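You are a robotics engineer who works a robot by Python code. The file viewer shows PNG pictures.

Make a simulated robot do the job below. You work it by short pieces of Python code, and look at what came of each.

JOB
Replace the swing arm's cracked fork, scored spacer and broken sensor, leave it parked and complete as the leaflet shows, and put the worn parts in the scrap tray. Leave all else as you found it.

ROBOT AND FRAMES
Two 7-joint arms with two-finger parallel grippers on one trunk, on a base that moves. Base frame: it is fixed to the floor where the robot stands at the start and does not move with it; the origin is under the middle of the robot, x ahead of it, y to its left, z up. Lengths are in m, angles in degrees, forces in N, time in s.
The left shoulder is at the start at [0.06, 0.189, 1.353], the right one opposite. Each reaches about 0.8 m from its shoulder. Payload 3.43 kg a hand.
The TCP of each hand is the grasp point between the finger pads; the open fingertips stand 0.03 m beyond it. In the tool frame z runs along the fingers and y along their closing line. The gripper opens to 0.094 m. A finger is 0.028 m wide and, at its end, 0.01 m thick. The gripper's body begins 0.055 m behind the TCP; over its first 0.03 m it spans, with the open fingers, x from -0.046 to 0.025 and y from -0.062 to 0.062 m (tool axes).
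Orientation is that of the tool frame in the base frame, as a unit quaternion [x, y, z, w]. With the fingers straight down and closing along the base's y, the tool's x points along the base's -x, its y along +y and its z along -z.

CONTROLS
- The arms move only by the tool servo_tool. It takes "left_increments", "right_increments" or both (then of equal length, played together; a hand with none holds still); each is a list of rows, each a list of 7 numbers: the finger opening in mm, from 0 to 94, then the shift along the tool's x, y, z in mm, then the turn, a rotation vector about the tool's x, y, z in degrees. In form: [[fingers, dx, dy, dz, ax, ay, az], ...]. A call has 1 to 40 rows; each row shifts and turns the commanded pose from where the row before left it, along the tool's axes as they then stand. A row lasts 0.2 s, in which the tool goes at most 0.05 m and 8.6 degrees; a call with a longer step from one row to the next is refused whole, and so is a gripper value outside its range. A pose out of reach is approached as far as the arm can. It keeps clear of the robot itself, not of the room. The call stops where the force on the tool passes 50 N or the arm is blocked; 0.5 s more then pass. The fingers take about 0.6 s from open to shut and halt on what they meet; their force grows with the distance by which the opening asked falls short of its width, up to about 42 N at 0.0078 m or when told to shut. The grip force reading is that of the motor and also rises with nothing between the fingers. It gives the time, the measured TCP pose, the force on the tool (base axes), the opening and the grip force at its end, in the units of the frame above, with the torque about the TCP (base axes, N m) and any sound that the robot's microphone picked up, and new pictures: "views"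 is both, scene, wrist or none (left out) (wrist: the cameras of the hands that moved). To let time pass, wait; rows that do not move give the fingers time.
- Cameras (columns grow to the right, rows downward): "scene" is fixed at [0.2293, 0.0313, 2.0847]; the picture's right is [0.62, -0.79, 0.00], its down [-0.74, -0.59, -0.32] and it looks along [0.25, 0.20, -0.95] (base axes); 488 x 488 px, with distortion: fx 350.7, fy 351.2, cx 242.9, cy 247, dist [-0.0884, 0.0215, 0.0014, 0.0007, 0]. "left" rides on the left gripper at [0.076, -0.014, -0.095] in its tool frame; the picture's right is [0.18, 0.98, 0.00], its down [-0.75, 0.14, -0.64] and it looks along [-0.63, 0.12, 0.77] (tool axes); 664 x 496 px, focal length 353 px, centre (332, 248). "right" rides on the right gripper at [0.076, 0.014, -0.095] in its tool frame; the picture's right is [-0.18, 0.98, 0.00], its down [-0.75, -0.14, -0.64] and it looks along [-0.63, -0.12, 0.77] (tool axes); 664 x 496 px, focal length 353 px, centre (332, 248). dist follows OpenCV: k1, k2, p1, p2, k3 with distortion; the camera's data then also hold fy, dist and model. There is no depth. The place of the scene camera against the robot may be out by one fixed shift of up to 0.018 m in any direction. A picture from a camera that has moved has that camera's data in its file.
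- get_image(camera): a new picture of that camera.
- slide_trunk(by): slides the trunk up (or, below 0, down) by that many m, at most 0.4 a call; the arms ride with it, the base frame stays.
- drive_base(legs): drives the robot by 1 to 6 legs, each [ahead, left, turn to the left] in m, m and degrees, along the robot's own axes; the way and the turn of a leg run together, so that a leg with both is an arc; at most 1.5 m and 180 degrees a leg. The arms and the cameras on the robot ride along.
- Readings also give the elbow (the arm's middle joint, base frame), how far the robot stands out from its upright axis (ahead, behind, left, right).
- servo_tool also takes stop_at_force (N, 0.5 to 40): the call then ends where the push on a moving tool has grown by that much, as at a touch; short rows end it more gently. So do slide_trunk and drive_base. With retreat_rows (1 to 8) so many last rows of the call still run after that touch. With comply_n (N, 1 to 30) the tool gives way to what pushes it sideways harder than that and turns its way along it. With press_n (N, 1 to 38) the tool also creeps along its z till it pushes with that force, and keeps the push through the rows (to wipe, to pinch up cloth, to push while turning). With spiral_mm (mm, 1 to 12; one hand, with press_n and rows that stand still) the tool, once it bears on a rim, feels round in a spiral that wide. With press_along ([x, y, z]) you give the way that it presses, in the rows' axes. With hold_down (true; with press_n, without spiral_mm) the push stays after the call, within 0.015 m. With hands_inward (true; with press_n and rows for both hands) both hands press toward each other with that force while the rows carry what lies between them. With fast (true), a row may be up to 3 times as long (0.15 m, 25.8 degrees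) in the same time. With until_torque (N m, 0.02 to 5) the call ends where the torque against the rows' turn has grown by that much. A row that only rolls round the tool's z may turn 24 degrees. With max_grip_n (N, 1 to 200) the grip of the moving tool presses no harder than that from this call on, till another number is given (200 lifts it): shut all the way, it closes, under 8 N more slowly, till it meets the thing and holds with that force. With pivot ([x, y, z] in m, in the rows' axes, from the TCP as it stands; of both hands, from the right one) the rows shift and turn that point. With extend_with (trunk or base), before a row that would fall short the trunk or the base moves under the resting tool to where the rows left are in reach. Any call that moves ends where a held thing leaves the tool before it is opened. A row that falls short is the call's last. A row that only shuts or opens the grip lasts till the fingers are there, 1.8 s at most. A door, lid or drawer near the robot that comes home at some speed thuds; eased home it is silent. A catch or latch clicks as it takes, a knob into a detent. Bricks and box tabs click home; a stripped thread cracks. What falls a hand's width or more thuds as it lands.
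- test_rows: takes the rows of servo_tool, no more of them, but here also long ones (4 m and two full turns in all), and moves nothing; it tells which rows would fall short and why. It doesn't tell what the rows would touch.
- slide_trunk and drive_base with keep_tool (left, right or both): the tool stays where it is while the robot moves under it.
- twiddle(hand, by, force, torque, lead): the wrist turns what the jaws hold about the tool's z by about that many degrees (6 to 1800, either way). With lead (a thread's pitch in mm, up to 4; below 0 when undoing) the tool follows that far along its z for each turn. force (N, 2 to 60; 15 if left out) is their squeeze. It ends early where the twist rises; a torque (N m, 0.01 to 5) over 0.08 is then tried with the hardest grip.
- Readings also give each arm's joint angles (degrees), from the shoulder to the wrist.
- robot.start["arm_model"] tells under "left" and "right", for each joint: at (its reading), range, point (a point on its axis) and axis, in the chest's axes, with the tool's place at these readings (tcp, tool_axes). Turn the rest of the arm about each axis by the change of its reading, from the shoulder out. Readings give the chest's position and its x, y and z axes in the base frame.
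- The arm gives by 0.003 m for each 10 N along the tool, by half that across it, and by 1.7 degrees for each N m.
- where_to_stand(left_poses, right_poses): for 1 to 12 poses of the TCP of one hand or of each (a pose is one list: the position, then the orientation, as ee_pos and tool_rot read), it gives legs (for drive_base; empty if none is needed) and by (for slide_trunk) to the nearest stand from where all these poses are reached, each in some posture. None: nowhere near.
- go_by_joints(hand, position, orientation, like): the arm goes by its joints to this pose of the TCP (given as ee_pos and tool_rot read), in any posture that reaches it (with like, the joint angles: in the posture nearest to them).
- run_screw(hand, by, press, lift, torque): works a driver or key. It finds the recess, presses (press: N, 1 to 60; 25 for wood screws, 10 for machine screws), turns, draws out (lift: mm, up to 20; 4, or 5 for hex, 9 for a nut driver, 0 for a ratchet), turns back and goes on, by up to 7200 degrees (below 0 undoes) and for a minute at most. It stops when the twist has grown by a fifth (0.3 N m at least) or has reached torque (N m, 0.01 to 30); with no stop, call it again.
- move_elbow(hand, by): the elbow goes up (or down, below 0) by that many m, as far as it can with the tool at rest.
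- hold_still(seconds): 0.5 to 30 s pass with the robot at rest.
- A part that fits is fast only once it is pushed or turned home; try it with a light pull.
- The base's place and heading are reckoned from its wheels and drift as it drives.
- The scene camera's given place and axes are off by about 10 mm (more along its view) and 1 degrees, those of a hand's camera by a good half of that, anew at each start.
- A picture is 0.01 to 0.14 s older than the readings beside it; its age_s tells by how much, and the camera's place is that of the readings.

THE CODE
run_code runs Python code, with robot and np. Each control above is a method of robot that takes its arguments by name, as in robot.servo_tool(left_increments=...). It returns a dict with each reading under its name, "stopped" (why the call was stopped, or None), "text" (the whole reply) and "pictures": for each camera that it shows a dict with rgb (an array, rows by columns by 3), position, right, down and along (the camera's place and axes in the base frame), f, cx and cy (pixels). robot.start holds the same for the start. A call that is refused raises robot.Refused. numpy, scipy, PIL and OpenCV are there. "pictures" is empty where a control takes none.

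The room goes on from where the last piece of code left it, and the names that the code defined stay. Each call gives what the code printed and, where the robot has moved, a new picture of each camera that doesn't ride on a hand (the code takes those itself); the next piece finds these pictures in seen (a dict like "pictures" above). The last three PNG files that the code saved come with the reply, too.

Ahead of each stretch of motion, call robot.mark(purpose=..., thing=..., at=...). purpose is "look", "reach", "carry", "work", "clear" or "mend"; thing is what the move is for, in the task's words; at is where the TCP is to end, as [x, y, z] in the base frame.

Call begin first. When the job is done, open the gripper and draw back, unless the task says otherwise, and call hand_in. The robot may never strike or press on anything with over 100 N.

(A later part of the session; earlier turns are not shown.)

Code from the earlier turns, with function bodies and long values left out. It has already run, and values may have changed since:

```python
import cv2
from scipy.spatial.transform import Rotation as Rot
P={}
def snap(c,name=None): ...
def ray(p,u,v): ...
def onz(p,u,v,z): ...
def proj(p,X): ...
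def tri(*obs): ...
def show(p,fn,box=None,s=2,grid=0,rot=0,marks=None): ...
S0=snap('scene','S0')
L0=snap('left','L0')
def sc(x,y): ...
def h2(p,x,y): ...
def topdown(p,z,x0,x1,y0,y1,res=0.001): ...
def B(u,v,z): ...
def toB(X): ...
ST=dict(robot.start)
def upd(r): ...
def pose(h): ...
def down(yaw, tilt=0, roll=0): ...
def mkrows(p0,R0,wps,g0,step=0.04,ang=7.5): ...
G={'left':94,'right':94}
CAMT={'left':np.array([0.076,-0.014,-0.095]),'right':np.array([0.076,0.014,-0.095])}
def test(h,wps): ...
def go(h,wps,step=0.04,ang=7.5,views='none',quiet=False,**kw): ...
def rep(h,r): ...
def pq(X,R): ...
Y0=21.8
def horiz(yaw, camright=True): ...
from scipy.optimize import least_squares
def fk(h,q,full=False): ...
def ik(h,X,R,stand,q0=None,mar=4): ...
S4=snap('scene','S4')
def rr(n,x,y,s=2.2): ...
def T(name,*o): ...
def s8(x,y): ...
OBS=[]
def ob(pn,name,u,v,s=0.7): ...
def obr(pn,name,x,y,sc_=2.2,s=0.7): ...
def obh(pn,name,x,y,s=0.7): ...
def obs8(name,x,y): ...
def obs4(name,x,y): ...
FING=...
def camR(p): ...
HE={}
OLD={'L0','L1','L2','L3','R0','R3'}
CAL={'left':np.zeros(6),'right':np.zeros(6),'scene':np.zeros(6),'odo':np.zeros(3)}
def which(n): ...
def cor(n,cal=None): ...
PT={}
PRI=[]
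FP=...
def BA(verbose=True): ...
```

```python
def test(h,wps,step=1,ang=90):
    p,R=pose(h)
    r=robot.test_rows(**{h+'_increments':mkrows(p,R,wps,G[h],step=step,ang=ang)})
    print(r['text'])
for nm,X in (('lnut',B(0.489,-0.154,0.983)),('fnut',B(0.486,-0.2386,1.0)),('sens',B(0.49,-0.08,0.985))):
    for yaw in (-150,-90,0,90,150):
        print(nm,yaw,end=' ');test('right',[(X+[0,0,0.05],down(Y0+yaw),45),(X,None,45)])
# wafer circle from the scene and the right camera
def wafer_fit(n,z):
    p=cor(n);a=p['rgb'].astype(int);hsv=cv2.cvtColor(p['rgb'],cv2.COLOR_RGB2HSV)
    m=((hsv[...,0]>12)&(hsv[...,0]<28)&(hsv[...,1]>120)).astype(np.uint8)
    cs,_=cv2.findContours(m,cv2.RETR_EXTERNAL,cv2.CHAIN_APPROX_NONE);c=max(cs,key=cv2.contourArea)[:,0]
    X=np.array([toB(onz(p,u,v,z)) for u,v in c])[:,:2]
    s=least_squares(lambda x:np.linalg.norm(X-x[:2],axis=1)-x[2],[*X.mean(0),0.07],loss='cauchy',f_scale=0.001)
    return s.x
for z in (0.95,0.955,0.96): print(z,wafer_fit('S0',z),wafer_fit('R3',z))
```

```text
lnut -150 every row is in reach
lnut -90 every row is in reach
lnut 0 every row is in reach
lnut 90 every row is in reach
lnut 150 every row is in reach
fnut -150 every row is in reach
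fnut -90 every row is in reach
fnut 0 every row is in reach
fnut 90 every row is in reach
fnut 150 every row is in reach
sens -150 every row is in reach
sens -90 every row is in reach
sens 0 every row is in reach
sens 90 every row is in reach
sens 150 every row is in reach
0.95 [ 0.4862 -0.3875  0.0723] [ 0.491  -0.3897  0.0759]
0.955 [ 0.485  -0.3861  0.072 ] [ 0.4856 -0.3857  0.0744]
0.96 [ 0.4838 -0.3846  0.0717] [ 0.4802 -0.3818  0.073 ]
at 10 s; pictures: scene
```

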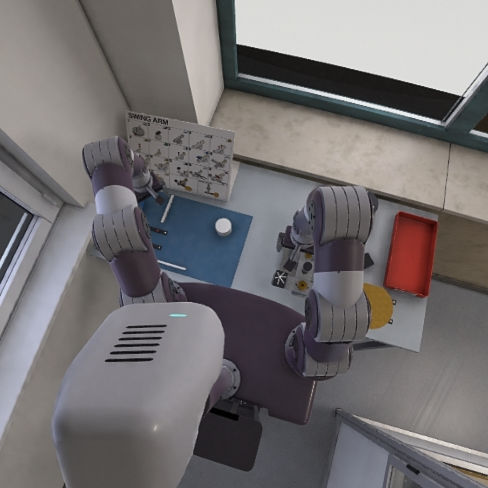

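```python
WC=B(0.485,-0.386,0.955);STN=B(0.864,-0.309,0.9365)
def hd(a): a=np.radians(Y0+a);return np.array([np.cos(a),np.sin(a),0])
stand=(0.2195,0.0,21.6,1.353)
for cr in (True,False):
  for a in (5,20,35):
    R=horiz(Y0+a,cr)
    print('camright',cr,a,[ (round(e,1),q.round(0)) for e,q in (ik('right',WC-hd(a)*0.14,R,stand),ik('right',WC-hd(a)*0.08,R,stand),ik('right',STN-hd(a)*0.08,R,stand))])
    test('right',[(B(0.45,-0.36,1.10),Rot.from_rotvec(0.5*(R*pose('right')[1].inv()).as_rotvec())*pose('right')[1],40),(WC-hd(a)*0.14,R,25),(WC-hd(a)*0.08,R,25),(WC-hd(a)*0.08+[0,0,.04],R,25),(STN-hd(a)*0.08+[0,0,.05],R,25),(STN-hd(a)*0.08,R,25)],step=0.1,ang=20)
```

```text
camright True 5 [(np.float64(0.0), array([ 121.,   95.,   26.,   69., -126.,  -84.,  -98.])), (np.float64(0.0), array([ 109.,   89.,   40.,   63., -114.,  -85., -101.])), (np.float64(0.0), array([ 25.,  97.,  49.,  16., -32., -74., -81.]))]
right hand would fall short: row 2, 3, 4, 5, 6, 7, 8, 9, 10, 11, 12, 13, 14, 15 (row 2: the arm would meet the robot's body; short by 0.028 m and 6.0 degrees; another posture of the arm reaches the last pose; with extend_with the robot looks for a place from which the rows are in reach)
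camright True 20 [(np.float64(0.0), array([ 110.,  108.,   -0.,   71., -130.,  -91.,  -89.])), (np.float64(0.0), array([ 101.,   92.,   34.,   54., -122.,  -90.,  -90.])), (np.float64(0.0), array([ 34., 110.,  19.,  30., -56., -77., -72.]))]
right hand would fall short: row 2, 3, 4, 5, 6, 7, 8, 9, 10, 11, 12, 13, 14, 15 (row 2: the arm would meet the robot's body; short by 0.032 m and 8.0 degrees; another posture of the arm reaches the last pose; with extend_with the robot looks for a place from which the rows are in reach)
camright True 35 [(np.float64(0.0), array([ 101.,  113.,   -0.,   48., -134., -104.,  -76.])), (np.float64(0.0), array([  94.,  104.,   11.,   56., -129.,  -96.,  -83.])), (np.float64(15.2), array([ 38., 133., -12.,  20., -77., -76., -51.]))]
right hand would fall short: row 2, 3, 4, 5, 6, 7, 8, 9, 10, 11, 12, 13, 14, 15 (row 2: the arm would meet the robot's body; short by 0.035 m and 9.0 degrees; the last pose is in reach with the trunk moved by -0.15 m; with extend_with the robot looks for a place from which the rows are in reach)
camright False 5 [(np.float64(0.0), array([ 121.,   95.,   25.,   69., -126.,  -84.,   82.])), (np.float64(0.0), array([ 109.,   92.,   34.,   68., -113.,  -84.,   77.])), (np.float64(0.0), array([ 25.,  97.,  48.,  16., -32., -74.,  99.]))]
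right hand would fall short: row 2, 3, 4, 5, 6, 7, 8, 9, 10, 11, 12, 13 (row 2: the arm would meet the robot's body; short by 0.062 m and 14.0 degrees; another posture of the arm reaches the last pose; with extend_with the robot looks for a place from which the rows are in reach)
camright False 20 [(np.float64(0.0), array([ 110.,  107.,    1.,   70., -130.,  -91.,   91.])), (np.float64(0.0), array([ 101.,   96.,   25.,   62., -122.,  -89.,   88.])), (np.float64(0.0), array([ 34., 110.,  16.,  33., -56., -78., 107.]))]
right hand would fall short: row 4, 5, 6, 7, 8, 9, 10, 11, 12, 13 (row 4: joint 6 at its end (1 is at the shoulder); short by 0.008 m and 2.0 degrees; another posture of the arm reaches the last pose; with extend_with the robot looks for a place from which the rows are in reach)
camright False 35 [(np.float64(0.0), array([ 101.,  115.,   -5.,   51., -134., -103.,  103.])), (np.float64(0.0), array([  94.,  104.,   11.,   56., -129.,  -96.,   97.])), (np.float64(15.3), array([ 38., 133., -12.,  20., -77., -76., 129.]))]
right hand would fall short: row 4, 5, 6, 7, 8, 9, 10, 11, 12, 13 (row 4: joint 6 at its end (1 is at the shoulder); short by 0.021 m and 5.0 degrees; the last pose is in reach with the trunk moved by -0.15 m; with extend_with the robot looks for a place from which the rows are in reach)
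at 10 s; pictures: scene
```

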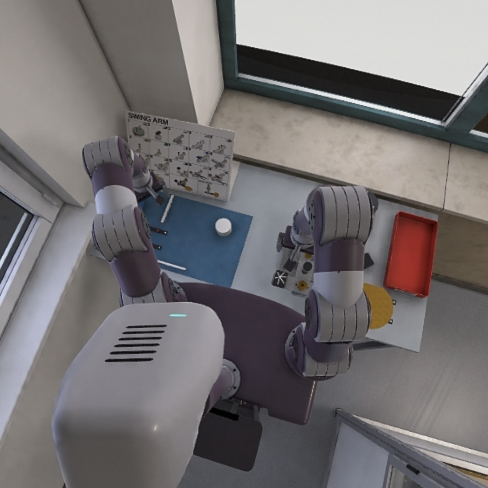

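```python
def chest():
    return np.array(ST['chest position']),np.array(ST['chest axes']).T
def fkw(h,q):
    c,A=chest();p,Rt,pts=fk(h,q,True)
    return c+A@p,Rot.from_matrix(A@Rt),c+pts@A.T
print(fkw('right',ST['right_joint angles'])[0],ST['right_ee_pos'])
def cur_stand():
    c,A=chest();b=toB(c);return (b[0],b[1],np.degrees(np.arctan2(A[1,0],A[0,0])),c[2])
def jpath(h,qs,n=6,pr=True):
    out=[]
    for a,b in zip(qs[:-1],qs[1:]):
        for t in np.linspace(0,1,n+1)[1:]:
            q=np.array(a)*(1-t)+np.array(b)*t;p,R,pts=fkw(h,q)
            out.append((p,R))
            if pr:print(q.round(0),'tip',toB(p+R.apply([0,0,.03])).round(3),'cam',toB(p+R.apply(CAMT[h])).round(3),'wr',toB(pts[5]).round(3),'el',toB(pts[3]).round(3))
    return out
a=14
for cr in (True,False):
    R=horiz(Y0+a,cr);e,qg=ik('right',WC-hd(a)*0.135+[0,0,0.004],R,cur_stand());print(e)
    pa=jpath('right',[ST['right_joint angles'],qg],8)
    test('right',[(p,R_,40) for p,R_ in pa]+[(WC-hd(a)*0.08,R,25),(WC-hd(a)*0.08+[0,0,.04],R,25),(STN-hd(a)*0.08+[0,0,.05],R,25),(STN-hd(a)*0.08,R,25)],step=0.1,ang=20)
```

```text
[0.549  0.108  1.1249] [0.5493, 0.1093, 1.1236]
3.3058889383740945e-06
[ -1.  29.  26. 114. -16.  -0.   4.] tip [ 0.633 -0.183  1.063] cam [ 0.534 -0.187  1.172] wr [ 0.59  -0.183  1.294] el [ 0.506 -0.184  1.553]
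[ 15.  39.  25. 107. -32. -13. -10.] tip [ 0.681 -0.272  1.033] cam [ 0.568 -0.296  1.123] wr [ 0.599 -0.277  1.253] el [ 0.526 -0.257  1.515]
[ 32.  49.  24. 101. -48. -25. -24.] tip [ 0.69  -0.357  1.004] cam [ 0.57  -0.403  1.077] wr [ 0.573 -0.372  1.208] el [ 0.517 -0.337  1.472]
[ 48.  59.  22.  94. -64. -38. -37.] tip [ 0.663 -0.426  0.979] cam [ 0.543 -0.491  1.034] wr [ 0.514 -0.453  1.159] el [ 0.476 -0.41   1.426]
[ 64.  69.  21.  87. -80. -50. -51.] tip [ 0.607 -0.468  0.961] cam [ 0.491 -0.55   0.997] wr [ 0.43  -0.509  1.109] el [ 0.409 -0.465  1.377]
[ 81.  79.  20.  81. -96. -63. -65.] tip [ 0.534 -0.479  0.951] cam [ 0.423 -0.573  0.969] wr [ 0.332 -0.53   1.058] el [ 0.326 -0.492  1.328]
[  97.   88.   19.   74. -112.  -76.  -79.] tip [ 0.456 -0.458  0.951] cam [ 0.349 -0.56   0.952] wr [ 0.235 -0.516  1.008] el [ 0.239 -0.486  1.279]
[ 113.   98.   17.   67. -128.  -88.  -92.] tip [ 0.382 -0.412  0.959] cam [ 0.28  -0.516  0.945] wr [ 0.154 -0.469  0.96 ] el [ 0.163 -0.449  1.231]
every row is in reach
1.2975108119468553e-05
[ -1.  31.  23. 116. -16.   0.  26.] tip [ 0.631 -0.183  1.065] cam [ 0.538 -0.157  1.175] wr [ 0.59  -0.183  1.296] el [ 0.508 -0.184  1.556]
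[ 15.  42.  18. 111. -32. -12.  34.] tip [ 0.678 -0.272  1.034] cam [ 0.572 -0.238  1.13 ] wr [ 0.6   -0.277  1.256] el [ 0.53  -0.258  1.519]
[ 32.  54.  13. 107. -48. -25.  43.] tip [ 0.687 -0.357  1.005] cam [ 0.572 -0.318  1.088] wr [ 0.574 -0.373  1.211] el [ 0.522 -0.34   1.477]
[ 48.  65.   9. 102. -64. -37.  52.] tip [ 0.66  -0.425  0.979] cam [ 0.538 -0.384  1.05 ] wr [ 0.516 -0.455  1.163] el [ 0.481 -0.416  1.43 ]
[ 64.  77.   4.  98. -80. -49.  60.] tip [ 0.605 -0.468  0.96 ] cam [ 0.477 -0.425  1.019] wr [ 0.431 -0.511  1.112] el [ 0.413 -0.474  1.381]
[ 81.  88.  -0.  93. -96. -62.  69.] tip [ 0.532 -0.478  0.949] cam [ 0.4   -0.435  0.996] wr [ 0.332 -0.533  1.06 ] el [ 0.327 -0.503  1.331]
[  97.  100.   -5.   89. -112.  -74.   77.] tip [ 0.455 -0.458  0.949] cam [ 0.318 -0.415  0.982] wr [ 0.235 -0.517  1.009] el [ 0.238 -0.497  1.281]
[ 113.  111.  -10.   84. -127.  -87.   86.] tip [ 0.382 -0.412  0.959] cam [ 0.243 -0.368  0.973] wr [ 0.154 -0.469  0.96 ] el [ 0.158 -0.46   1.232]
every row is in reach
at 10 s; pictures: scene
```

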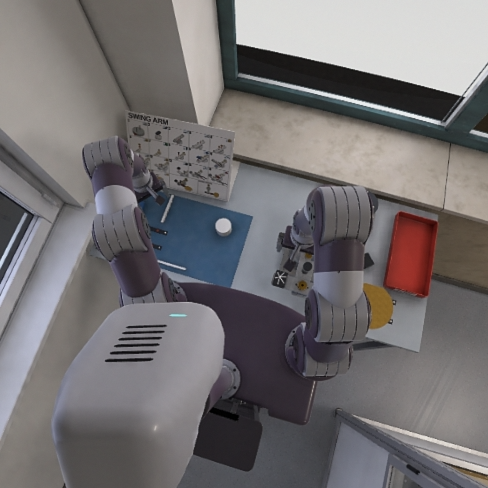

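```python
a=14;RW=horiz(Y0+a,False)
dz=[0.0,0.02,0.04,0.06,0.075,0.08,0.065,0.0]
gs=[94,94,94,94,70,50,30,26]
wps=[(p+[0,0,d],R_,g) for (p,R_),d,g in zip(pa,dz,gs)]
wps[-1]=(WC-hd(a)*0.135+[0,0,0.002],RW,26)
wps[-2]=(wps[-2][0]+B(-0.02,0,0),wps[-2][1],30)
test('right',wps,step=0.045,ang=8)
robot.mark(purpose='reach',thing='wafer',at=list(WC-hd(a)*0.08))
r=go('right',wps[:3],step=0.045,ang=8)
show(snap('right','R5'),'a.png',s=2.2,rot=180)
r=go('right',wps[3:],step=0.045,ang=8)
show(snap('right','R6'),'b.png',s=2.2,rot=90)
print(ST['right_joint angles'])
```

```text
right hand would fall short: row 14, 15, 16, 17, 18, 19, 20, 21 (row 14: joint 6 at its end (1 is at the shoulder); short by 0.009 m and 3.0 degrees; another posture of the arm reaches the last pose; with extend_with the robot looks for a place from which the rows are in reach)
right stop: None | B [ 0.6722 -0.3579  1.0712] F [0.4, 0.6, -0.3] T [-0.03, 0.0, -0.01] w 0.0939 gf 0.1
    ["right joints allow a turn about the tool's z of: [300.0, -110.0]"]
right stop: None | B [ 0.54   -0.4803  1.0483] F [0.4, 0.3, 0.1] T [-0.01, 0.0, -0.01] w 0.0568 gf 0.0
    ['right hand out of reach, approached as far as the arm can: row 6 (row 6: joint 6 at its end (1 is at the shoulder); short by 0.009 m and 3.0 degrees)', "right joints allow a turn about the tool's z of: [280.0, -60.0]"]
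[73.2, 57.1, 31.1, 86.9, 87.7, 55.2, -108.7]
at 17 s; pictures: scene, a.png, b.png
```

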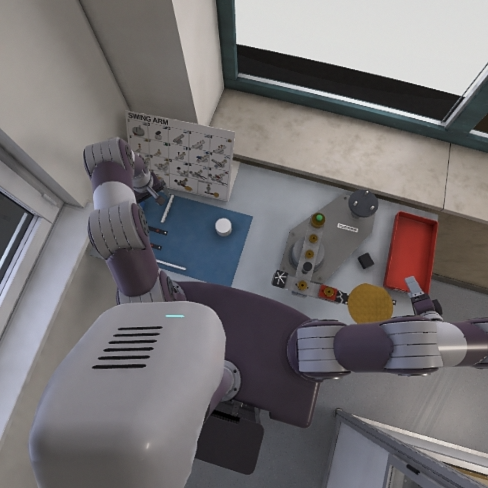

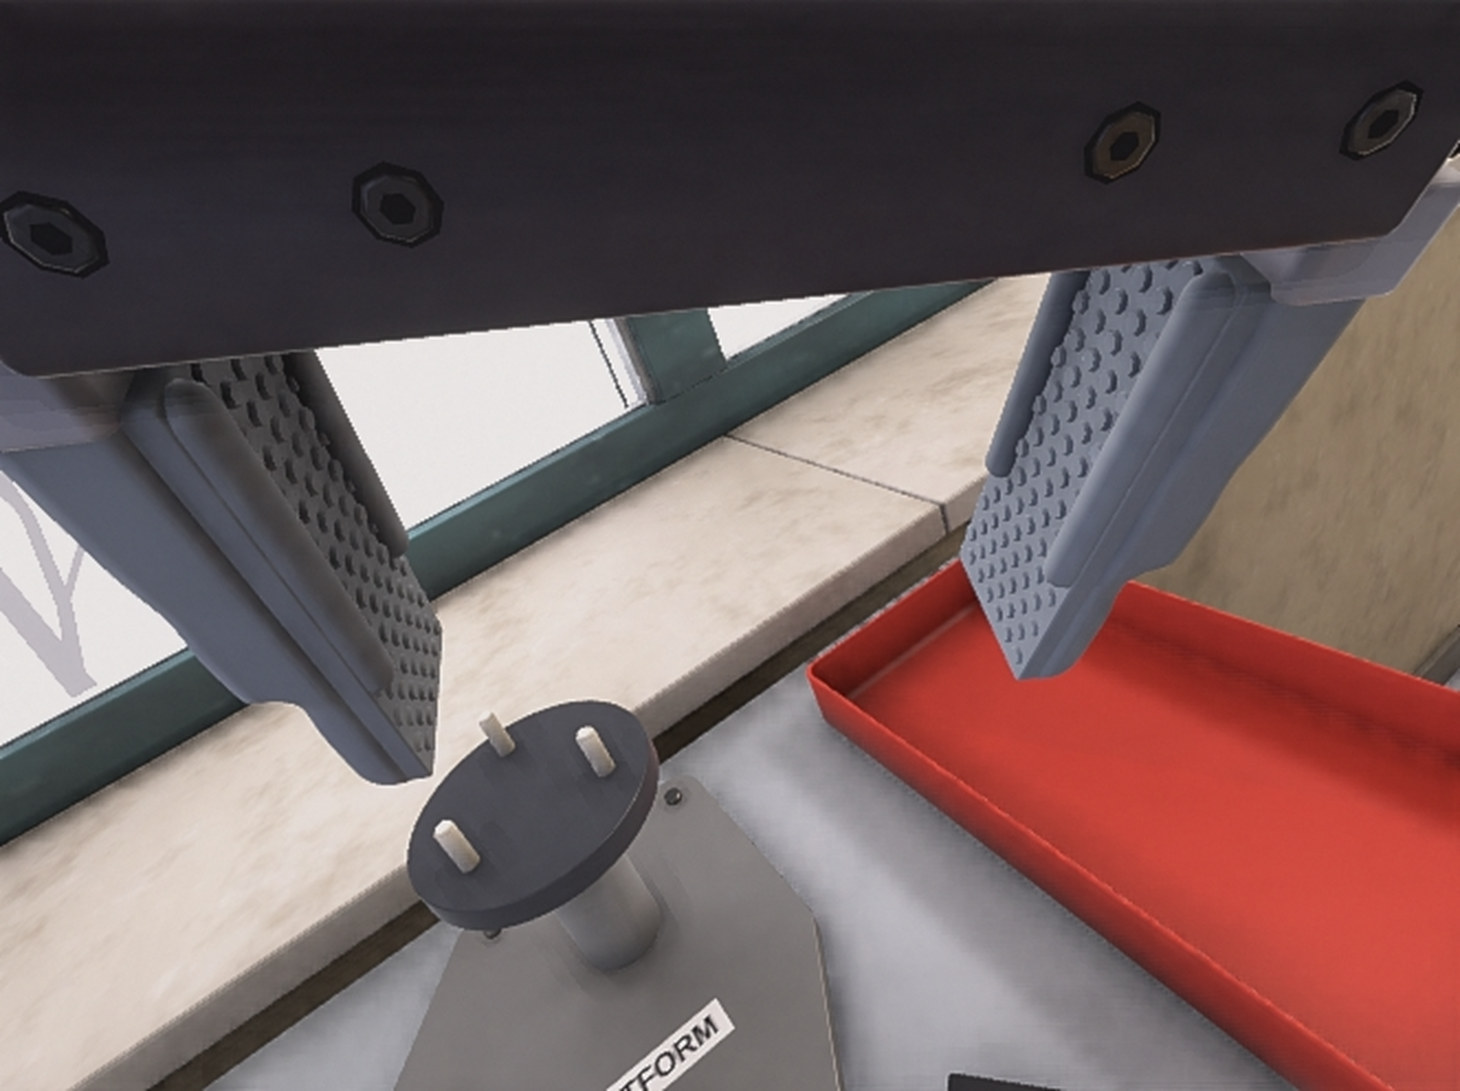

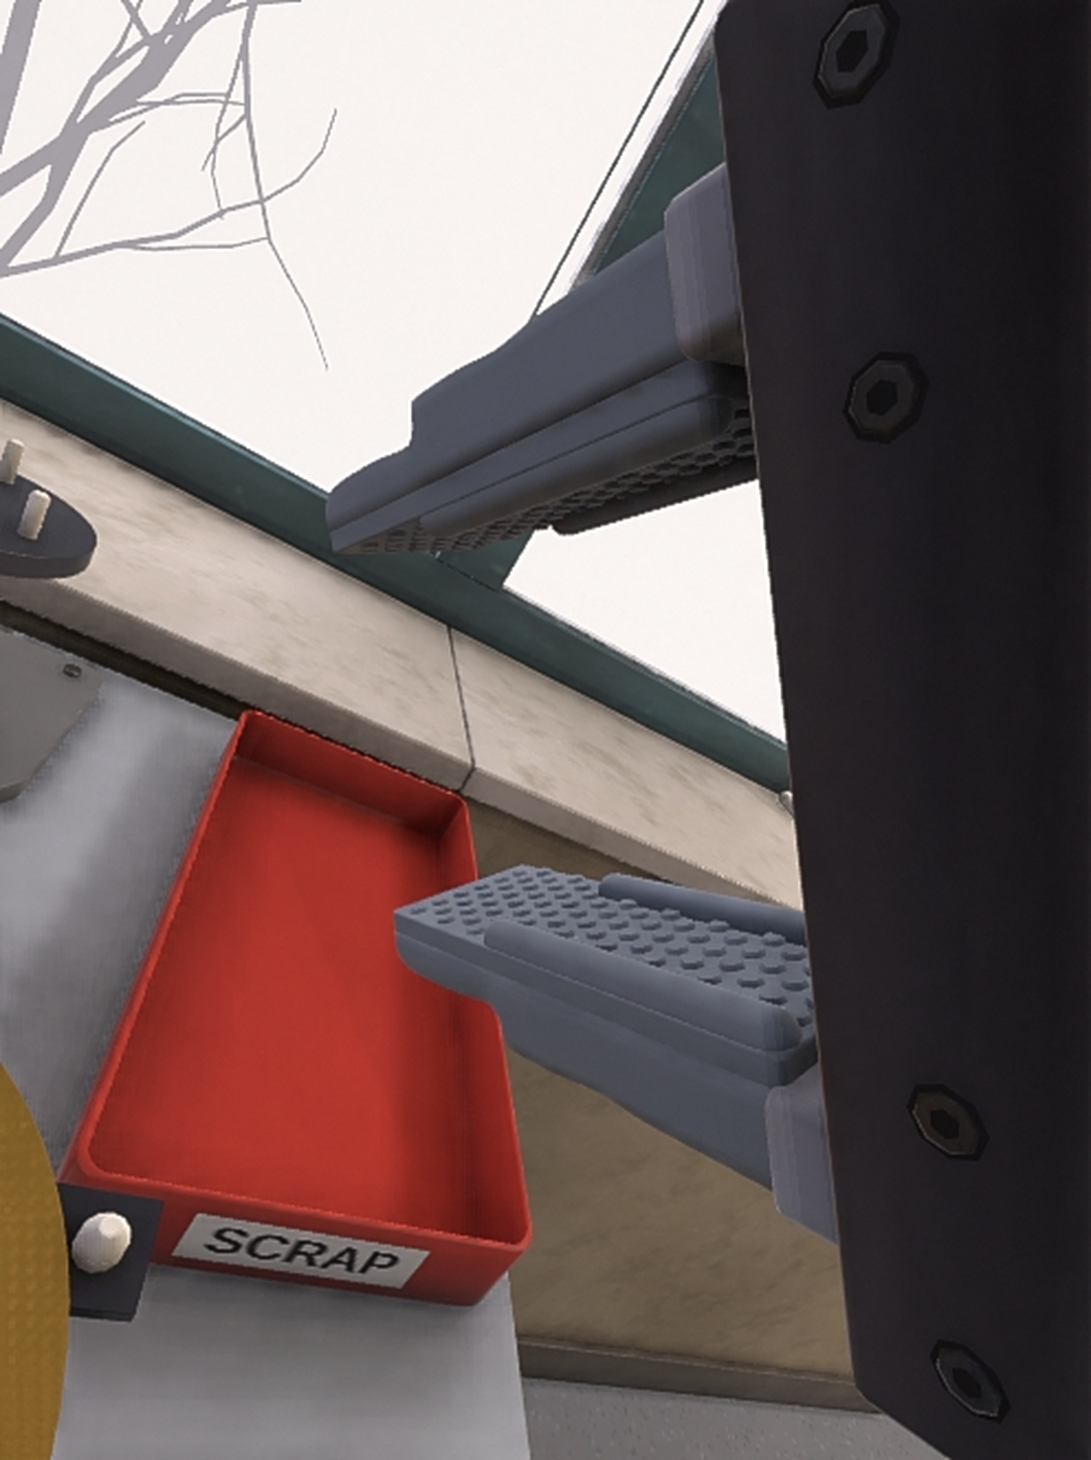

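```python
for tgt in (WC-hd(a)*0.135+[0,0,0.002],WC-hd(a)*0.135+[0,0,0.05],WC-hd(a)*0.13+[0,0,0.08]):
    e,qg=ik('right',tgt,RW,cur_stand(),q0=[113,95,25,65,-127,-87,86]);print(e,toB(tgt))
    _=jpath('right',[ST['right_joint angles'],qg],8)
```

```text
2.366192536865952e-06 [ 0.354  -0.4187  0.957 ]
[ 78.  63.  30.  83.  61.  37. -84.] tip [ 0.458 -0.456  0.948] cam [ 0.364 -0.43   1.058] wr [ 0.348 -0.535  1.14 ] el [ 0.337 -0.482  1.407]
[ 83.  68.  28.  80.  34.  19. -59.] tip [ 0.354 -0.486  0.887] cam [ 0.305 -0.444  1.02 ] wr [ 0.317 -0.54   1.113] el [ 0.311 -0.489  1.381]
[ 88.  74.  27.  76.   7.   1. -34.] tip [ 0.287 -0.548  0.852] cam [ 0.262 -0.471  0.974] wr [ 0.286 -0.54   1.087] el [ 0.285 -0.491  1.355]
[ 93.  80.  26.  72. -20. -17.  -9.] tip [ 0.275 -0.611  0.838] cam [ 0.245 -0.5    0.93 ] wr [ 0.255 -0.535  1.06 ] el [ 0.258 -0.489  1.329]
[ 98.  85.  24.  69. -47. -35.  15.] tip [ 0.31  -0.637  0.845] cam [ 0.257 -0.513  0.903] wr [ 0.226 -0.524  1.033] el [ 0.233 -0.482  1.303]
[103.  91.  23.  65. -74. -54.  40.] tip [ 0.363 -0.606  0.869] cam [ 0.28  -0.489  0.902] wr [ 0.199 -0.51   1.007] el [ 0.209 -0.471  1.277]
[ 108.   97.   21.   61. -101.  -72.   65.] tip [ 0.396 -0.522  0.907] cam [ 0.283 -0.43   0.928] wr [ 0.175 -0.491  0.982] el [ 0.187 -0.456  1.252]
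[ 113.  102.   20.   58. -128.  -90.   90.] tip [ 0.383 -0.411  0.957] cam [ 0.243 -0.368  0.971] wr [ 0.155 -0.468  0.957] el [ 0.168 -0.437  1.227]
1.003095405714863e-06 [ 0.354  -0.4187  1.005 ]
[ 78.  61.  30.  85.  61.  37. -84.] tip [ 0.457 -0.45   0.955] cam [ 0.363 -0.426  1.065] wr [ 0.347 -0.532  1.146] el [ 0.336 -0.48   1.413]
[ 83.  65.  29.  83.  34.  20. -60.] tip [ 0.354 -0.474  0.901] cam [ 0.303 -0.436  1.034] wr [ 0.316 -0.534  1.125] el [ 0.311 -0.487  1.394]
[ 88.  70.  28.  80.   7.   2. -35.] tip [ 0.287 -0.531  0.87 ] cam [ 0.26  -0.459  0.995] wr [ 0.286 -0.532  1.105] el [ 0.285 -0.49   1.374]
[ 93.  74.  28.  78. -20. -16. -11.] tip [ 0.274 -0.591  0.859] cam [ 0.243 -0.486  0.957] wr [ 0.256 -0.527  1.085] el [ 0.258 -0.49   1.355]
[ 98.  78.  27.  76. -47. -34.  13.] tip [ 0.309 -0.618  0.868] cam [ 0.254 -0.498  0.934] wr [ 0.227 -0.517  1.064] el [ 0.232 -0.486  1.335]
[103.  82.  26.  74. -74. -52.  38.] tip [ 0.362 -0.591  0.897] cam [ 0.278 -0.478  0.937] wr [ 0.201 -0.504  1.044] el [ 0.207 -0.479  1.316]
[ 108.   86.   25.   72. -101.  -70.   62.] tip [ 0.396 -0.514  0.945] cam [ 0.282 -0.425  0.969] wr [ 0.176 -0.487  1.024] el [ 0.183 -0.468  1.296]
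[ 113.   90.   24.   69. -128.  -87.   87.] tip [ 0.383 -0.411  1.005] cam [ 0.243 -0.368  1.019] wr [ 0.155 -0.468  1.005] el [ 0.161 -0.454  1.277]
3.4773650963673116e-06 [ 0.3589 -0.4174  1.035 ]
[ 78.  61.  30.  86.  61.  38. -85.] tip [ 0.458 -0.447  0.959] cam [ 0.363 -0.423  1.069] wr [ 0.347 -0.53   1.149] el [ 0.337 -0.48   1.417]
[ 83.  64.  29.  85.  34.  20. -60.] tip [ 0.355 -0.467  0.909] cam [ 0.304 -0.431  1.043] wr [ 0.317 -0.53   1.133] el [ 0.312 -0.487  1.402]
[ 88.  67.  28.  84.   7.   2. -36.] tip [ 0.288 -0.521  0.881] cam [ 0.261 -0.452  1.008] wr [ 0.287 -0.528  1.116] el [ 0.286 -0.49   1.386]
[ 93.  71.  27.  83. -20. -15. -12.] tip [ 0.276 -0.578  0.872] cam [ 0.244 -0.477  0.974] wr [ 0.259 -0.522  1.099] el [ 0.26  -0.491  1.37 ]
[ 98.  74.  26.  82. -46. -33.  12.] tip [ 0.311 -0.605  0.883] cam [ 0.255 -0.489  0.953] wr [ 0.231 -0.512  1.083] el [ 0.234 -0.489  1.355]
[103.  78.  25.  80. -73. -51.  36.] tip [ 0.365 -0.581  0.915] cam [ 0.279 -0.47   0.959] wr [ 0.205 -0.5    1.067] el [ 0.209 -0.483  1.339]
[ 108.   81.   24.   79. -100.  -68.   61.] tip [ 0.4   -0.508  0.968] cam [ 0.285 -0.42   0.995] wr [ 0.181 -0.485  1.051] el [ 0.184 -0.475  1.323]
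[ 113.   85.   23.   78. -127.  -86.   85.] tip [ 0.388 -0.41   1.035] cam [ 0.248 -0.366  1.049] wr [ 0.16  -0.467  1.035] el [ 0.161 -0.464  1.307]
at 17 s; pictures: none, as the robot has not moved
```

```python
def reach_ok(h,wps,step=0.045,ang=8):
    p,R=pose(h);rows=mkrows(p,R,wps,G[h],step,ang)
    t=robot.test_rows(**{h+'_increments':rows})['text'];print(len(rows),t)
    return 'every row' in t
q0=ST['right_joint angles']
qs=[q0,[84,48,30,92,45,30,-70],[90,46,28,94,0,0,-28],[96,55,27,90,-45,-32,12],[105,76,25,80,-100,-68,60]]
pb=jpath('right',qs,2)
wps=[(p,R_,50) for p,R_ in pb]+[(WC-hd(a)*0.135+[0,0,0.002],RW,26)]
reach_ok('right',wps)
```

```text
[ 79.  53.  31.  89.  66.  43. -89.] tip [ 0.481 -0.471  1.013] cam [ 0.375 -0.438  1.109] wr [ 0.346 -0.54   1.193] el [ 0.333 -0.472  1.457]
[ 84.  48.  30.  92.  45.  30. -70.] tip [ 0.391 -0.494  1.006] cam [ 0.319 -0.453  1.127] wr [ 0.313 -0.549  1.221] el [ 0.305 -0.469  1.481]
[ 87.  47.  29.  93.  22.  15. -49.] tip [ 0.317 -0.54   0.996] cam [ 0.28  -0.474  1.122] wr [ 0.295 -0.553  1.23 ] el [ 0.29  -0.468  1.489]
[ 90.  46.  28.  94.   0.   0. -28.] tip [ 0.275 -0.605  1.009] cam [ 0.252 -0.506  1.116] wr [ 0.276 -0.556  1.239] el [ 0.276 -0.466  1.496]
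[ 93.  50.  28.  92. -22. -16.  -8.] tip [ 0.276 -0.654  1.003] cam [ 0.244 -0.535  1.083] wr [ 0.256 -0.555  1.215] el [ 0.261 -0.474  1.476]
[ 96.  55.  27.  90. -45. -32.  12.] tip [ 0.313 -0.675  1.006] cam [ 0.257 -0.549  1.058] wr [ 0.238 -0.551  1.191] el [ 0.245 -0.48   1.454]
[100.  66.  26.  85. -72. -50.  36.] tip [ 0.368 -0.63   0.987] cam [ 0.281 -0.517  1.021] wr [ 0.211 -0.537  1.135] el [ 0.221 -0.486  1.403]
[ 105.   76.   25.   80. -100.  -68.   60.] tip [ 0.407 -0.529  0.991] cam [ 0.288 -0.446  1.015] wr [ 0.19  -0.511  1.079] el [ 0.197 -0.482  1.35 ]
31 right hand would fall short: row 23, 24, 25, 26, 27, 28, 29, 30, 31 (row 23: joint 6 at its end (1 is at the shoulder); short by 0.006 m and 2.0 degrees; another posture of the arm reaches the last pose; with extend_with the robot looks for a place from which the rows are in reach)
at 17 s; pictures: scene
```

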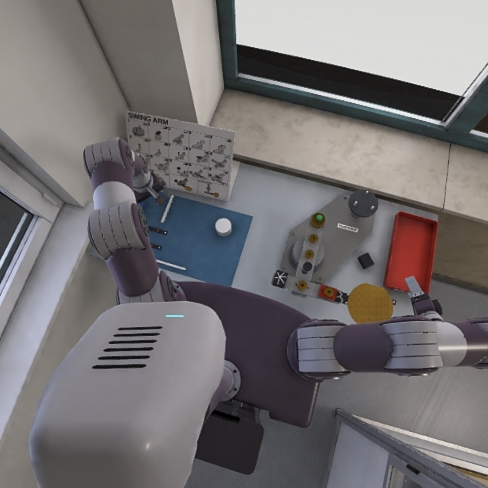

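```python
good=None
for qs in ([q0,[84,48,30,92,40,28,-66],[88,46,29,93,0,14,-28],[90,48,29,92,0,-14,-26],[96,55,28,90,-45,-34,12],[105,76,26,80,-100,-68,60]],
           [q0,[84,48,30,92,40,28,-66],[88,46,29,93,0,20,-28],[90,48,29,92,0,-22,-26],[96,55,28,90,-45,-36,12],[105,76,26,80,-100,-68,60]]):
    pb=jpath('right',qs,2,pr=False)
    wps=[(p,R_,50) for p,R_ in pb]+[(WC-hd(a)*0.135+[0,0,0.002],RW,26)]
    if reach_ok('right',wps) and good is None: good=(qs,wps)
if good: _=jpath('right',good[0],2)
```

```text
31 every row is in reach
33 every row is in reach
[ 79.  53.  31.  89.  64.  42. -87.] tip [ 0.475 -0.468  1.01 ] cam [ 0.371 -0.437  1.11 ] wr [ 0.346 -0.54   1.193] el [ 0.333 -0.472  1.457]
[ 84.  48.  30.  92.  40.  28. -66.] tip [ 0.379 -0.495  1.002] cam [ 0.313 -0.453  1.126] wr [ 0.313 -0.549  1.221] el [ 0.305 -0.469  1.481]
[ 86.  47.  30.  92.  20.  21. -47.] tip [ 0.327 -0.515  0.998] cam [ 0.285 -0.464  1.129] wr [ 0.301 -0.553  1.228] el [ 0.295 -0.468  1.487]
[ 88.  46.  29.  93.   0.  14. -28.] tip [ 0.288 -0.547  1.001] cam [ 0.263 -0.479  1.129] wr [ 0.288 -0.556  1.236] el [ 0.285 -0.466  1.493]
[ 89.  47.  29.  92.   0.   0. -27.] tip [ 0.283 -0.602  1.   ] cam [ 0.259 -0.505  1.108] wr [ 0.282 -0.556  1.231] el [ 0.281 -0.468  1.489]
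[ 90.  48.  29.  92.   0. -14. -26.] tip [ 0.275 -0.655  1.012] cam [ 0.255 -0.534  1.094] wr [ 0.276 -0.555  1.225] el [ 0.276 -0.47   1.484]
[ 93.  52.  28.  91. -22. -24.  -7.] tip [ 0.286 -0.674  1.008] cam [ 0.251 -0.547  1.072] wr [ 0.257 -0.552  1.206] el [ 0.261 -0.476  1.468]
[ 96.  55.  28.  90. -45. -34.  12.] tip [ 0.318 -0.672  1.005] cam [ 0.261 -0.546  1.055] wr [ 0.238 -0.547  1.187] el [ 0.245 -0.48   1.452]
[100.  66.  27.  85. -72. -51.  36.] tip [ 0.372 -0.624  0.986] cam [ 0.284 -0.511  1.019] wr [ 0.212 -0.531  1.131] el [ 0.221 -0.486  1.4  ]
[ 105.   76.   26.   80. -100.  -68.   60.] tip [ 0.409 -0.522  0.989] cam [ 0.29  -0.439  1.014] wr [ 0.191 -0.505  1.076] el [ 0.198 -0.481  1.347]
at 17 s; pictures: scene
```

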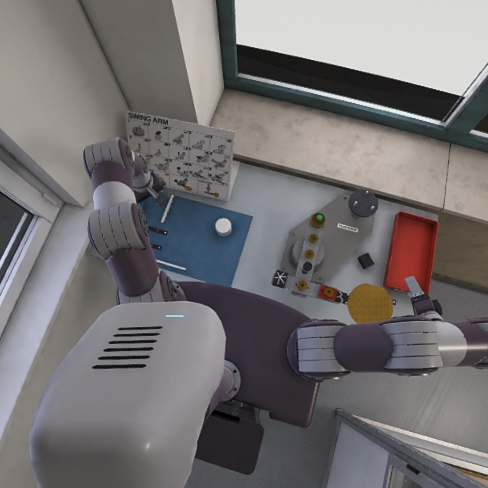

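```python
robot.mark(purpose='mend',thing='wafer',at=list(WC-hd(a)*0.135))
r=go('right',good[1],step=0.045,ang=8)
print(ST['right_joint angles'],ST['right_ee_pos'],ST['chest position'])
show(snap('right','R7'),'b.png',s=2.2,rot=90)
```

```text
right stop: None | B [ 0.356  -0.4172  0.9571] F [0.1, 0.1, 0.8] T [0.0, -0.03, 0.04] w 0.026 gf 0.0
    ["right joints allow a turn about the tool's z of: [80.0, -260.0]"]
[113.2, 107.8, 6.8, 68.3, -127.0, -88.4, 87.4] [0.4855, -0.2551, 0.9571] [0.2016, 0.0821, 1.3749]
at 24 s; pictures: scene, b.png
```

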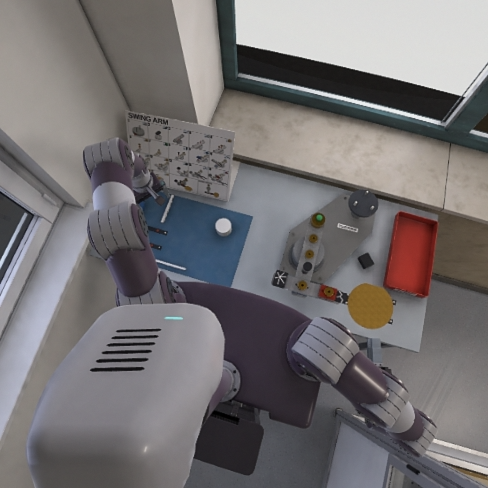

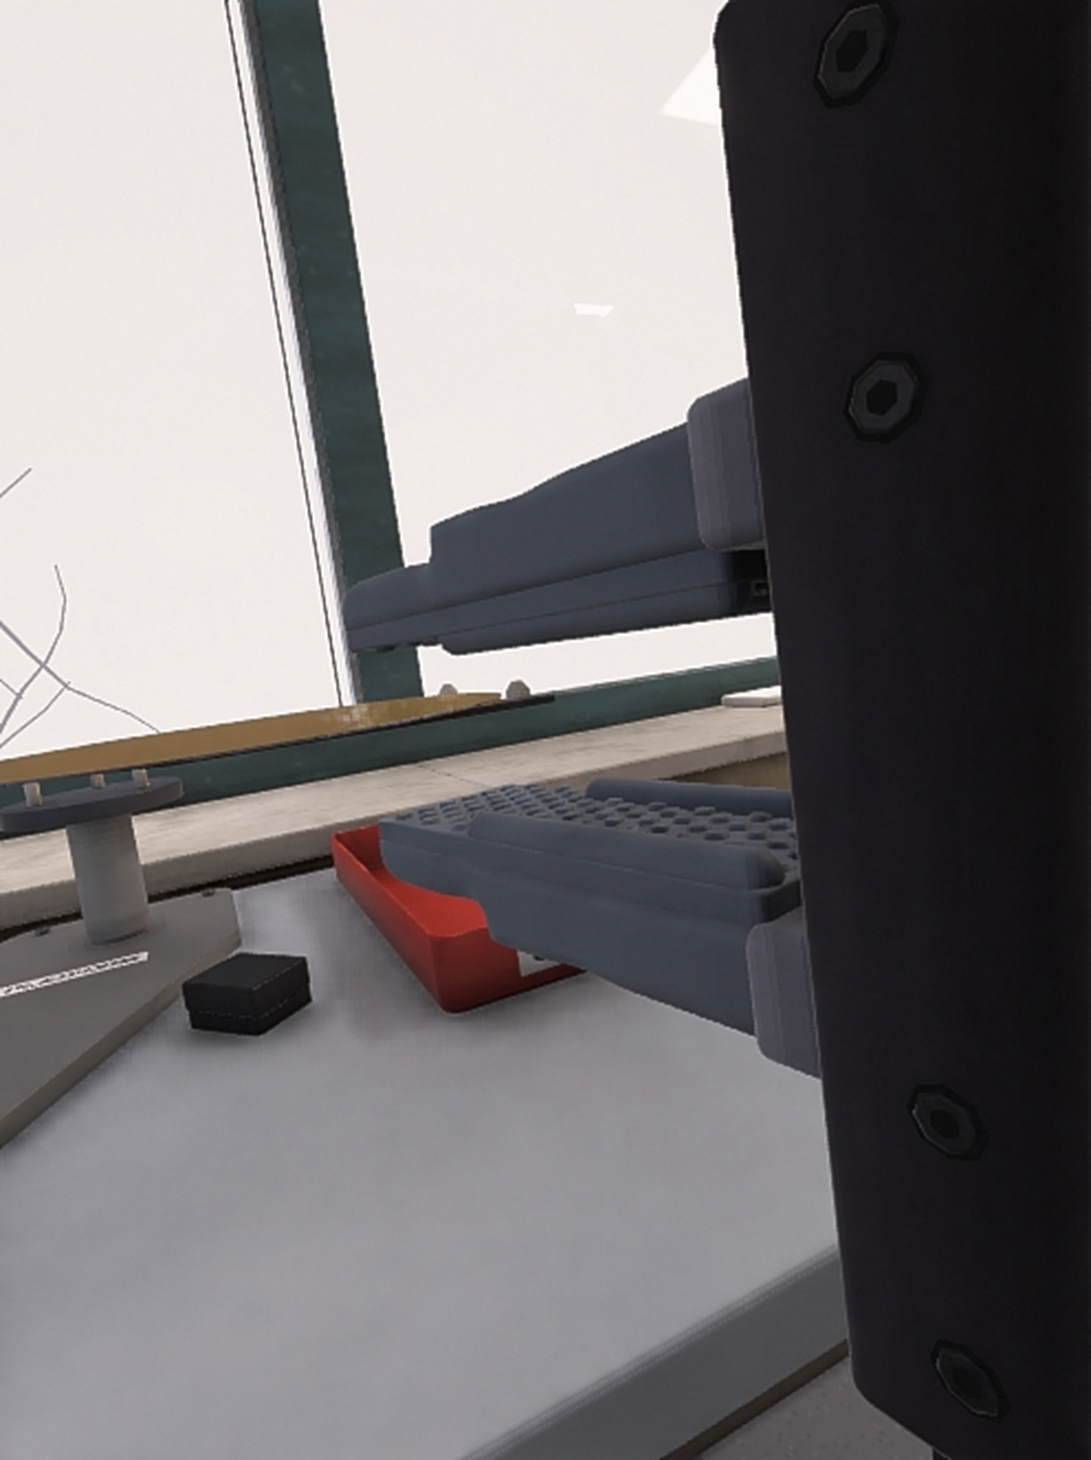

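```python
def ob9(pn,name,X,Y,s=0.7,k=2.2): ob(pn,name,664-Y/k-.5,X/k-.5,s)
obr('R5','stL',442,826);obr('R5','stB',487,718);obr('R5','stR',586,732);obs8('stB',858,94)
obr('R5','stLb',470,866);obr('R5','stRb',604,771);obr('R5','sBR',673,796);obr('R5','sBB',491,933,s=1.5)
obr('R4','stLb',925,349)
ob9('R6','stB',15,443);ob9('R6','stR',40,495);ob9('R6','stRb',28,535);ob9('R6','sBR',71,670);ob9('R6','opinTB',105,1235,1.5);obs8('opinTB',1071,975)
ob9('R7','stL',30,785);ob9('R7','stLb',34,805);ob9('R7','sBB',42,930);ob9('R7','sBR',208,892);ob9('R7','opinTF',518,686,1.);ob9('R7','opinTB',447,687,1.)
BA()
for n in ('stL','stR','stB','stLb','stRb','opinTF','opinTB','fnut','lnut','matBR','sBR'):print(n,toB(PT[n]))
th=np.linspace(0,2*np.pi,40)
c=wafer_fit('S0',0.955);print(c,wafer_fit('R3',0.955))
show(cor('R7'),'a.png',(290,0,370,260),6,rot=90,marks=[B(c[0]+.074*np.cos(t),c[1]+.074*np.sin(t),0.955) for t in th])
show(cor('R7'),'b.png',(290,0,370,260),6,rot=90)
```

```text
cost 45.825357938714475 258 bad [('R4', 'leafBR', array([0.1, 2. ])), ('R5', 'stL', array([-1.8, -0.4])), ('R5', 'sBB', array([-1.8,  1.2])), ('R7', 'stL', array([ 5.1, -0.3])), ('left', 's1', array([-0.5, -2. ])), ('left', 't2', array([-1.6,  0. ])), ('left', 't2', array([-1.2,  2.2]))]
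left [-1.4558 -0.8276 -0.5763] [0.5903 0.3341 0.1179]
right [-2.4879 -1.4917 12.0948] [ 0.9171  0.5121 -0.4879]
scene [-5.2547  6.7243 -7.8037] [-0.5522 -0.8687  0.7912]
odo [ 0.0034 -0.0018  0.0018] {'s1': array([ 0.0249,  0.0401, -0.0632]), 's2': array([ 0.0245,  0.0222, -0.063 ]), 't1': array([0.015 , 0.0477, 0.0292]), 't2': array([-0.0124,  0.0475,  0.0291])}
stL [ 0.8496 -0.2769  0.9331]
stR [ 0.848  -0.3389  0.933 ]
stB [ 0.9026 -0.3087  0.9322]
stLb [ 0.8452 -0.2764  0.9143]
stRb [ 0.8549 -0.3378  0.908 ]
opinTF [ 0.4512 -0.4525  0.9591]
opinTB [ 0.5155 -0.4539  0.9596]
fnut [ 0.4865 -0.2378  0.9851]
lnut [ 0.489  -0.1534  0.9679]
matBR [0.7461 0.0831 0.8029]
sBR [ 0.9203 -0.3664  0.8134]
[ 0.4852 -0.3839  0.0716] [ 0.4868 -0.3839  0.0738]
at 24 s; pictures: a.png, b.png
```

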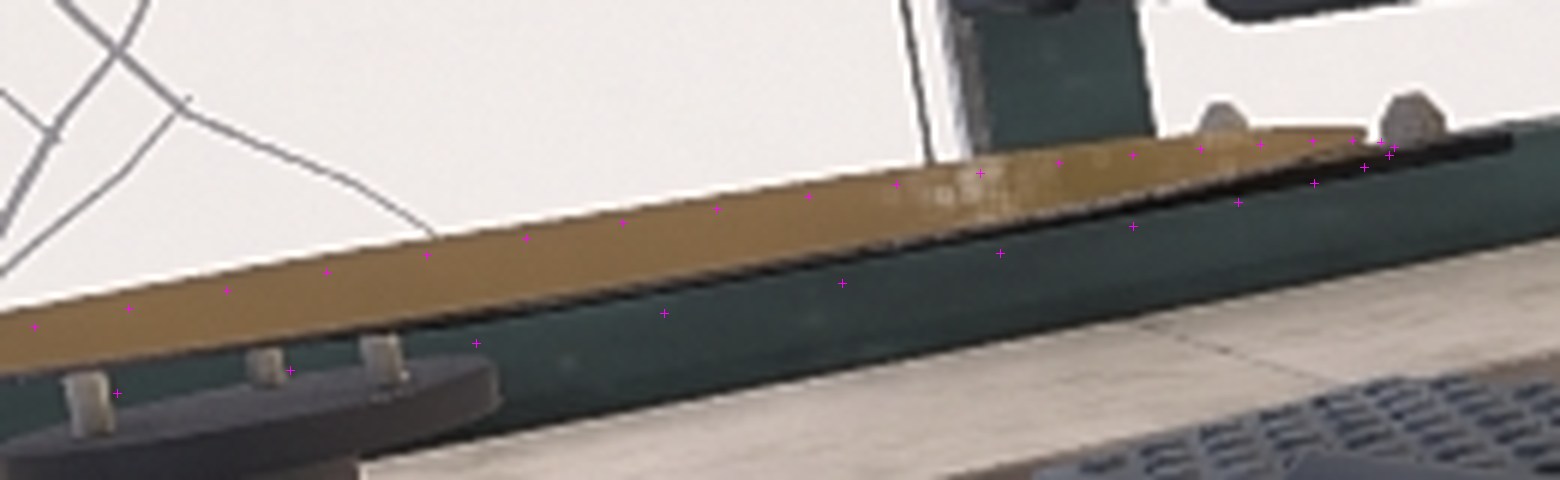

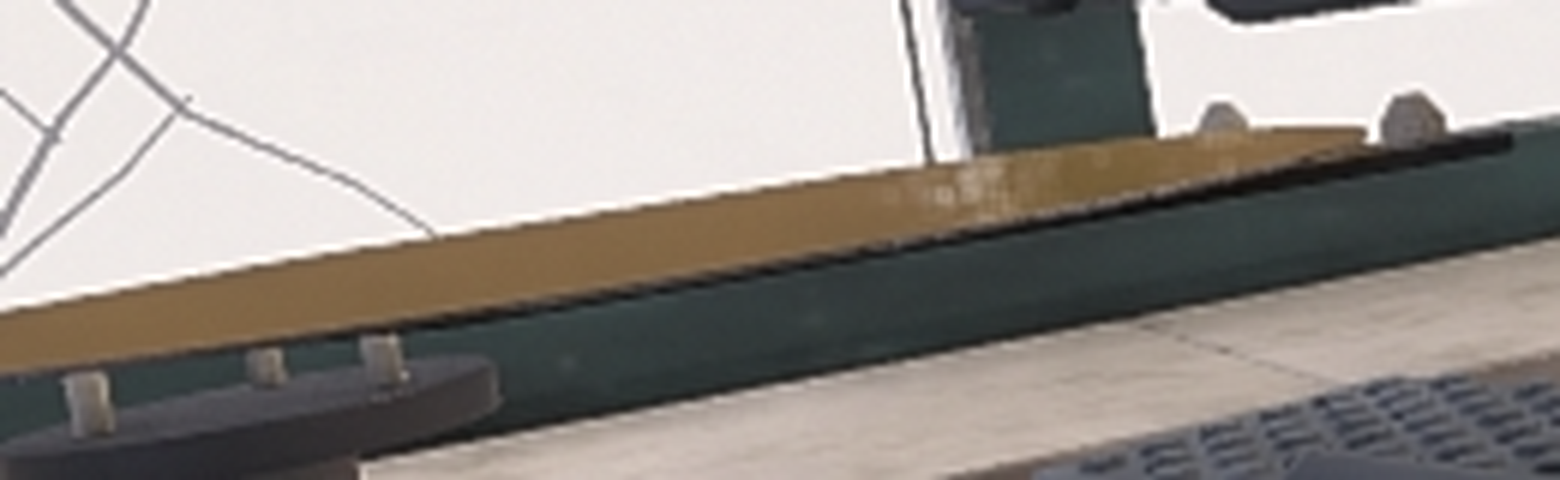

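```python
OBS[:]=[o for o in OBS if not(o[0]=='R7' and o[1]=='stL')]
BA(False)
WC=B(0.486,-0.384,0.9572)
WG=WC-hd(a)*0.083
robot.mark(purpose='reach',thing='wafer',at=list(WG))
r=go('right',[(WG,RW,18)],step=0.02,stop_at_force=5)
show(snap('right','R8'),'b.png',(200,0,460,330),s=4,rot=90)
```

```text
right stop: None | B [ 0.4058 -0.4022  0.9575] F [-0.4, 1.0, -0.8] T [-0.01, 0.0, -0.01] w 0.0174 gf 0.2
    ["right joints allow a turn about the tool's z of: [90.0, -260.0]"]
at 27 s; pictures: scene, b.png
```

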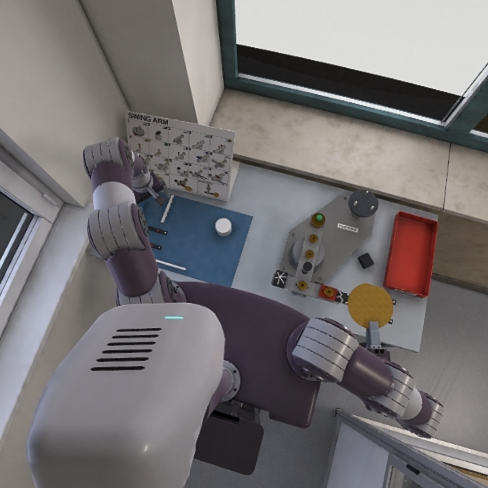

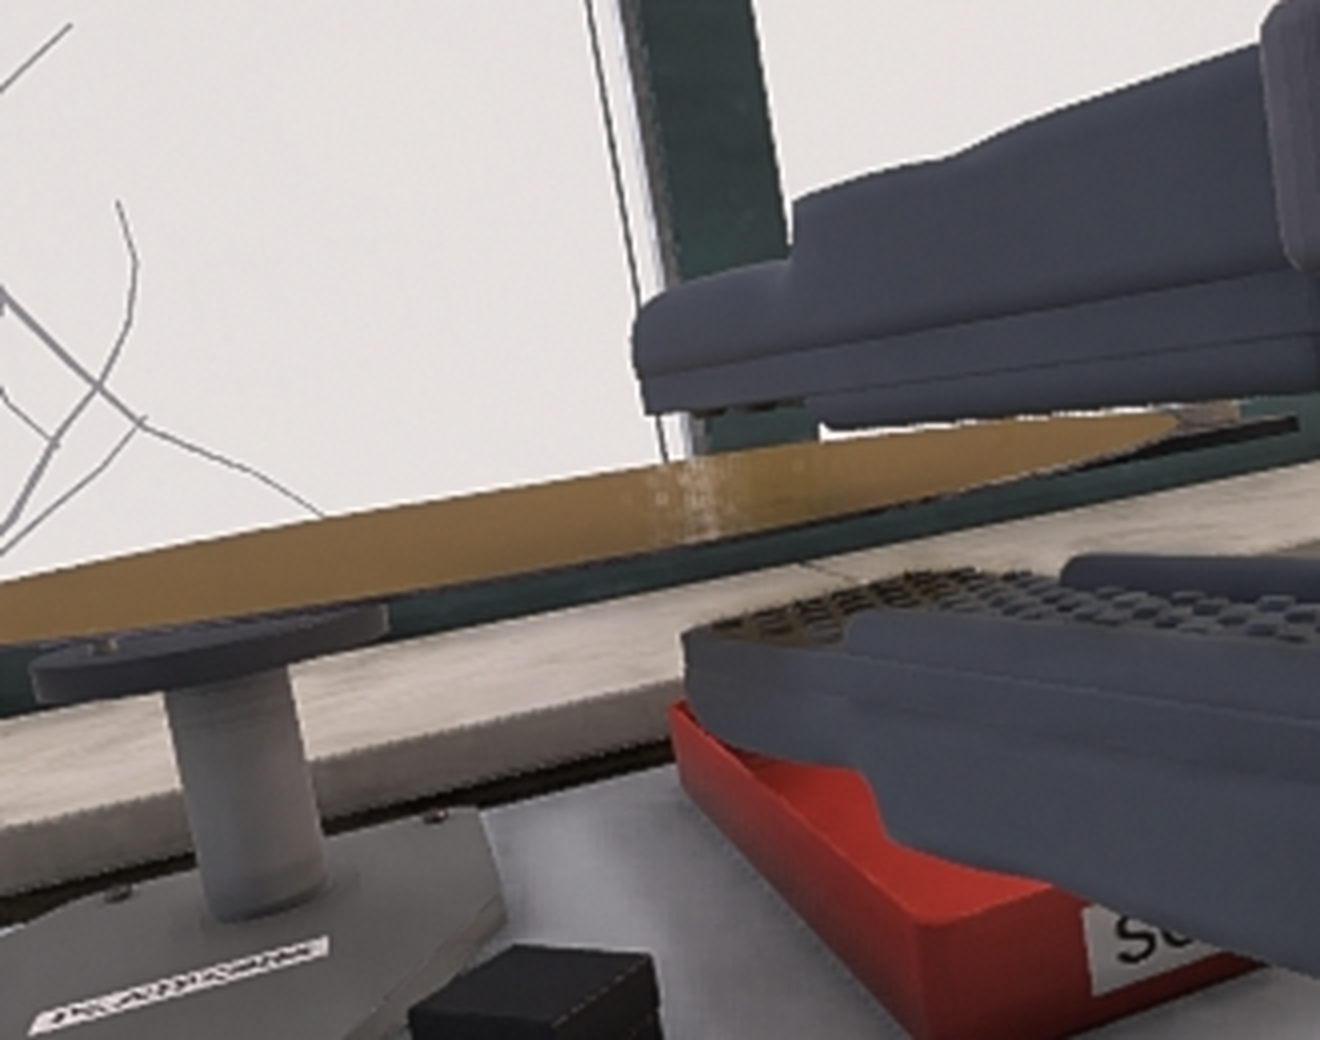

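```python
def grip(h,w,n=1,**kw):
    g0=G[h]
    rows=[[float(g0+(w-g0)*(i+1)/n),0,0,0,0,0,0] for i in range(n)]
    r=upd(robot.servo_tool(**{h+'_increments':rows},**kw));G[h]=w;rep(h,r);return r
robot.mark(purpose='reach',thing='wafer',at=list(WG))
r=grip('right',0,n=1,max_grip_n=20)
WGm=pose('right');print(WGm[0],WGm[1].as_quat())
show(snap('right','R9'),'a.png',(200,0,460,330),s=4,rot=90)
```

```text
right stop: None | B [ 0.406  -0.4043  0.9573] F [-0.3, -0.2, 0.6] T [0.0, -0.11, 0.04] w 0.0 gf 31.7
    ["right joints allow a turn about the tool's z of: [90.0, -260.0]"]
[ 0.5271 -0.2246  0.9573] [0.3232 0.6284 0.6314 0.3192]
at 28 s; pictures: scene, a.png
```

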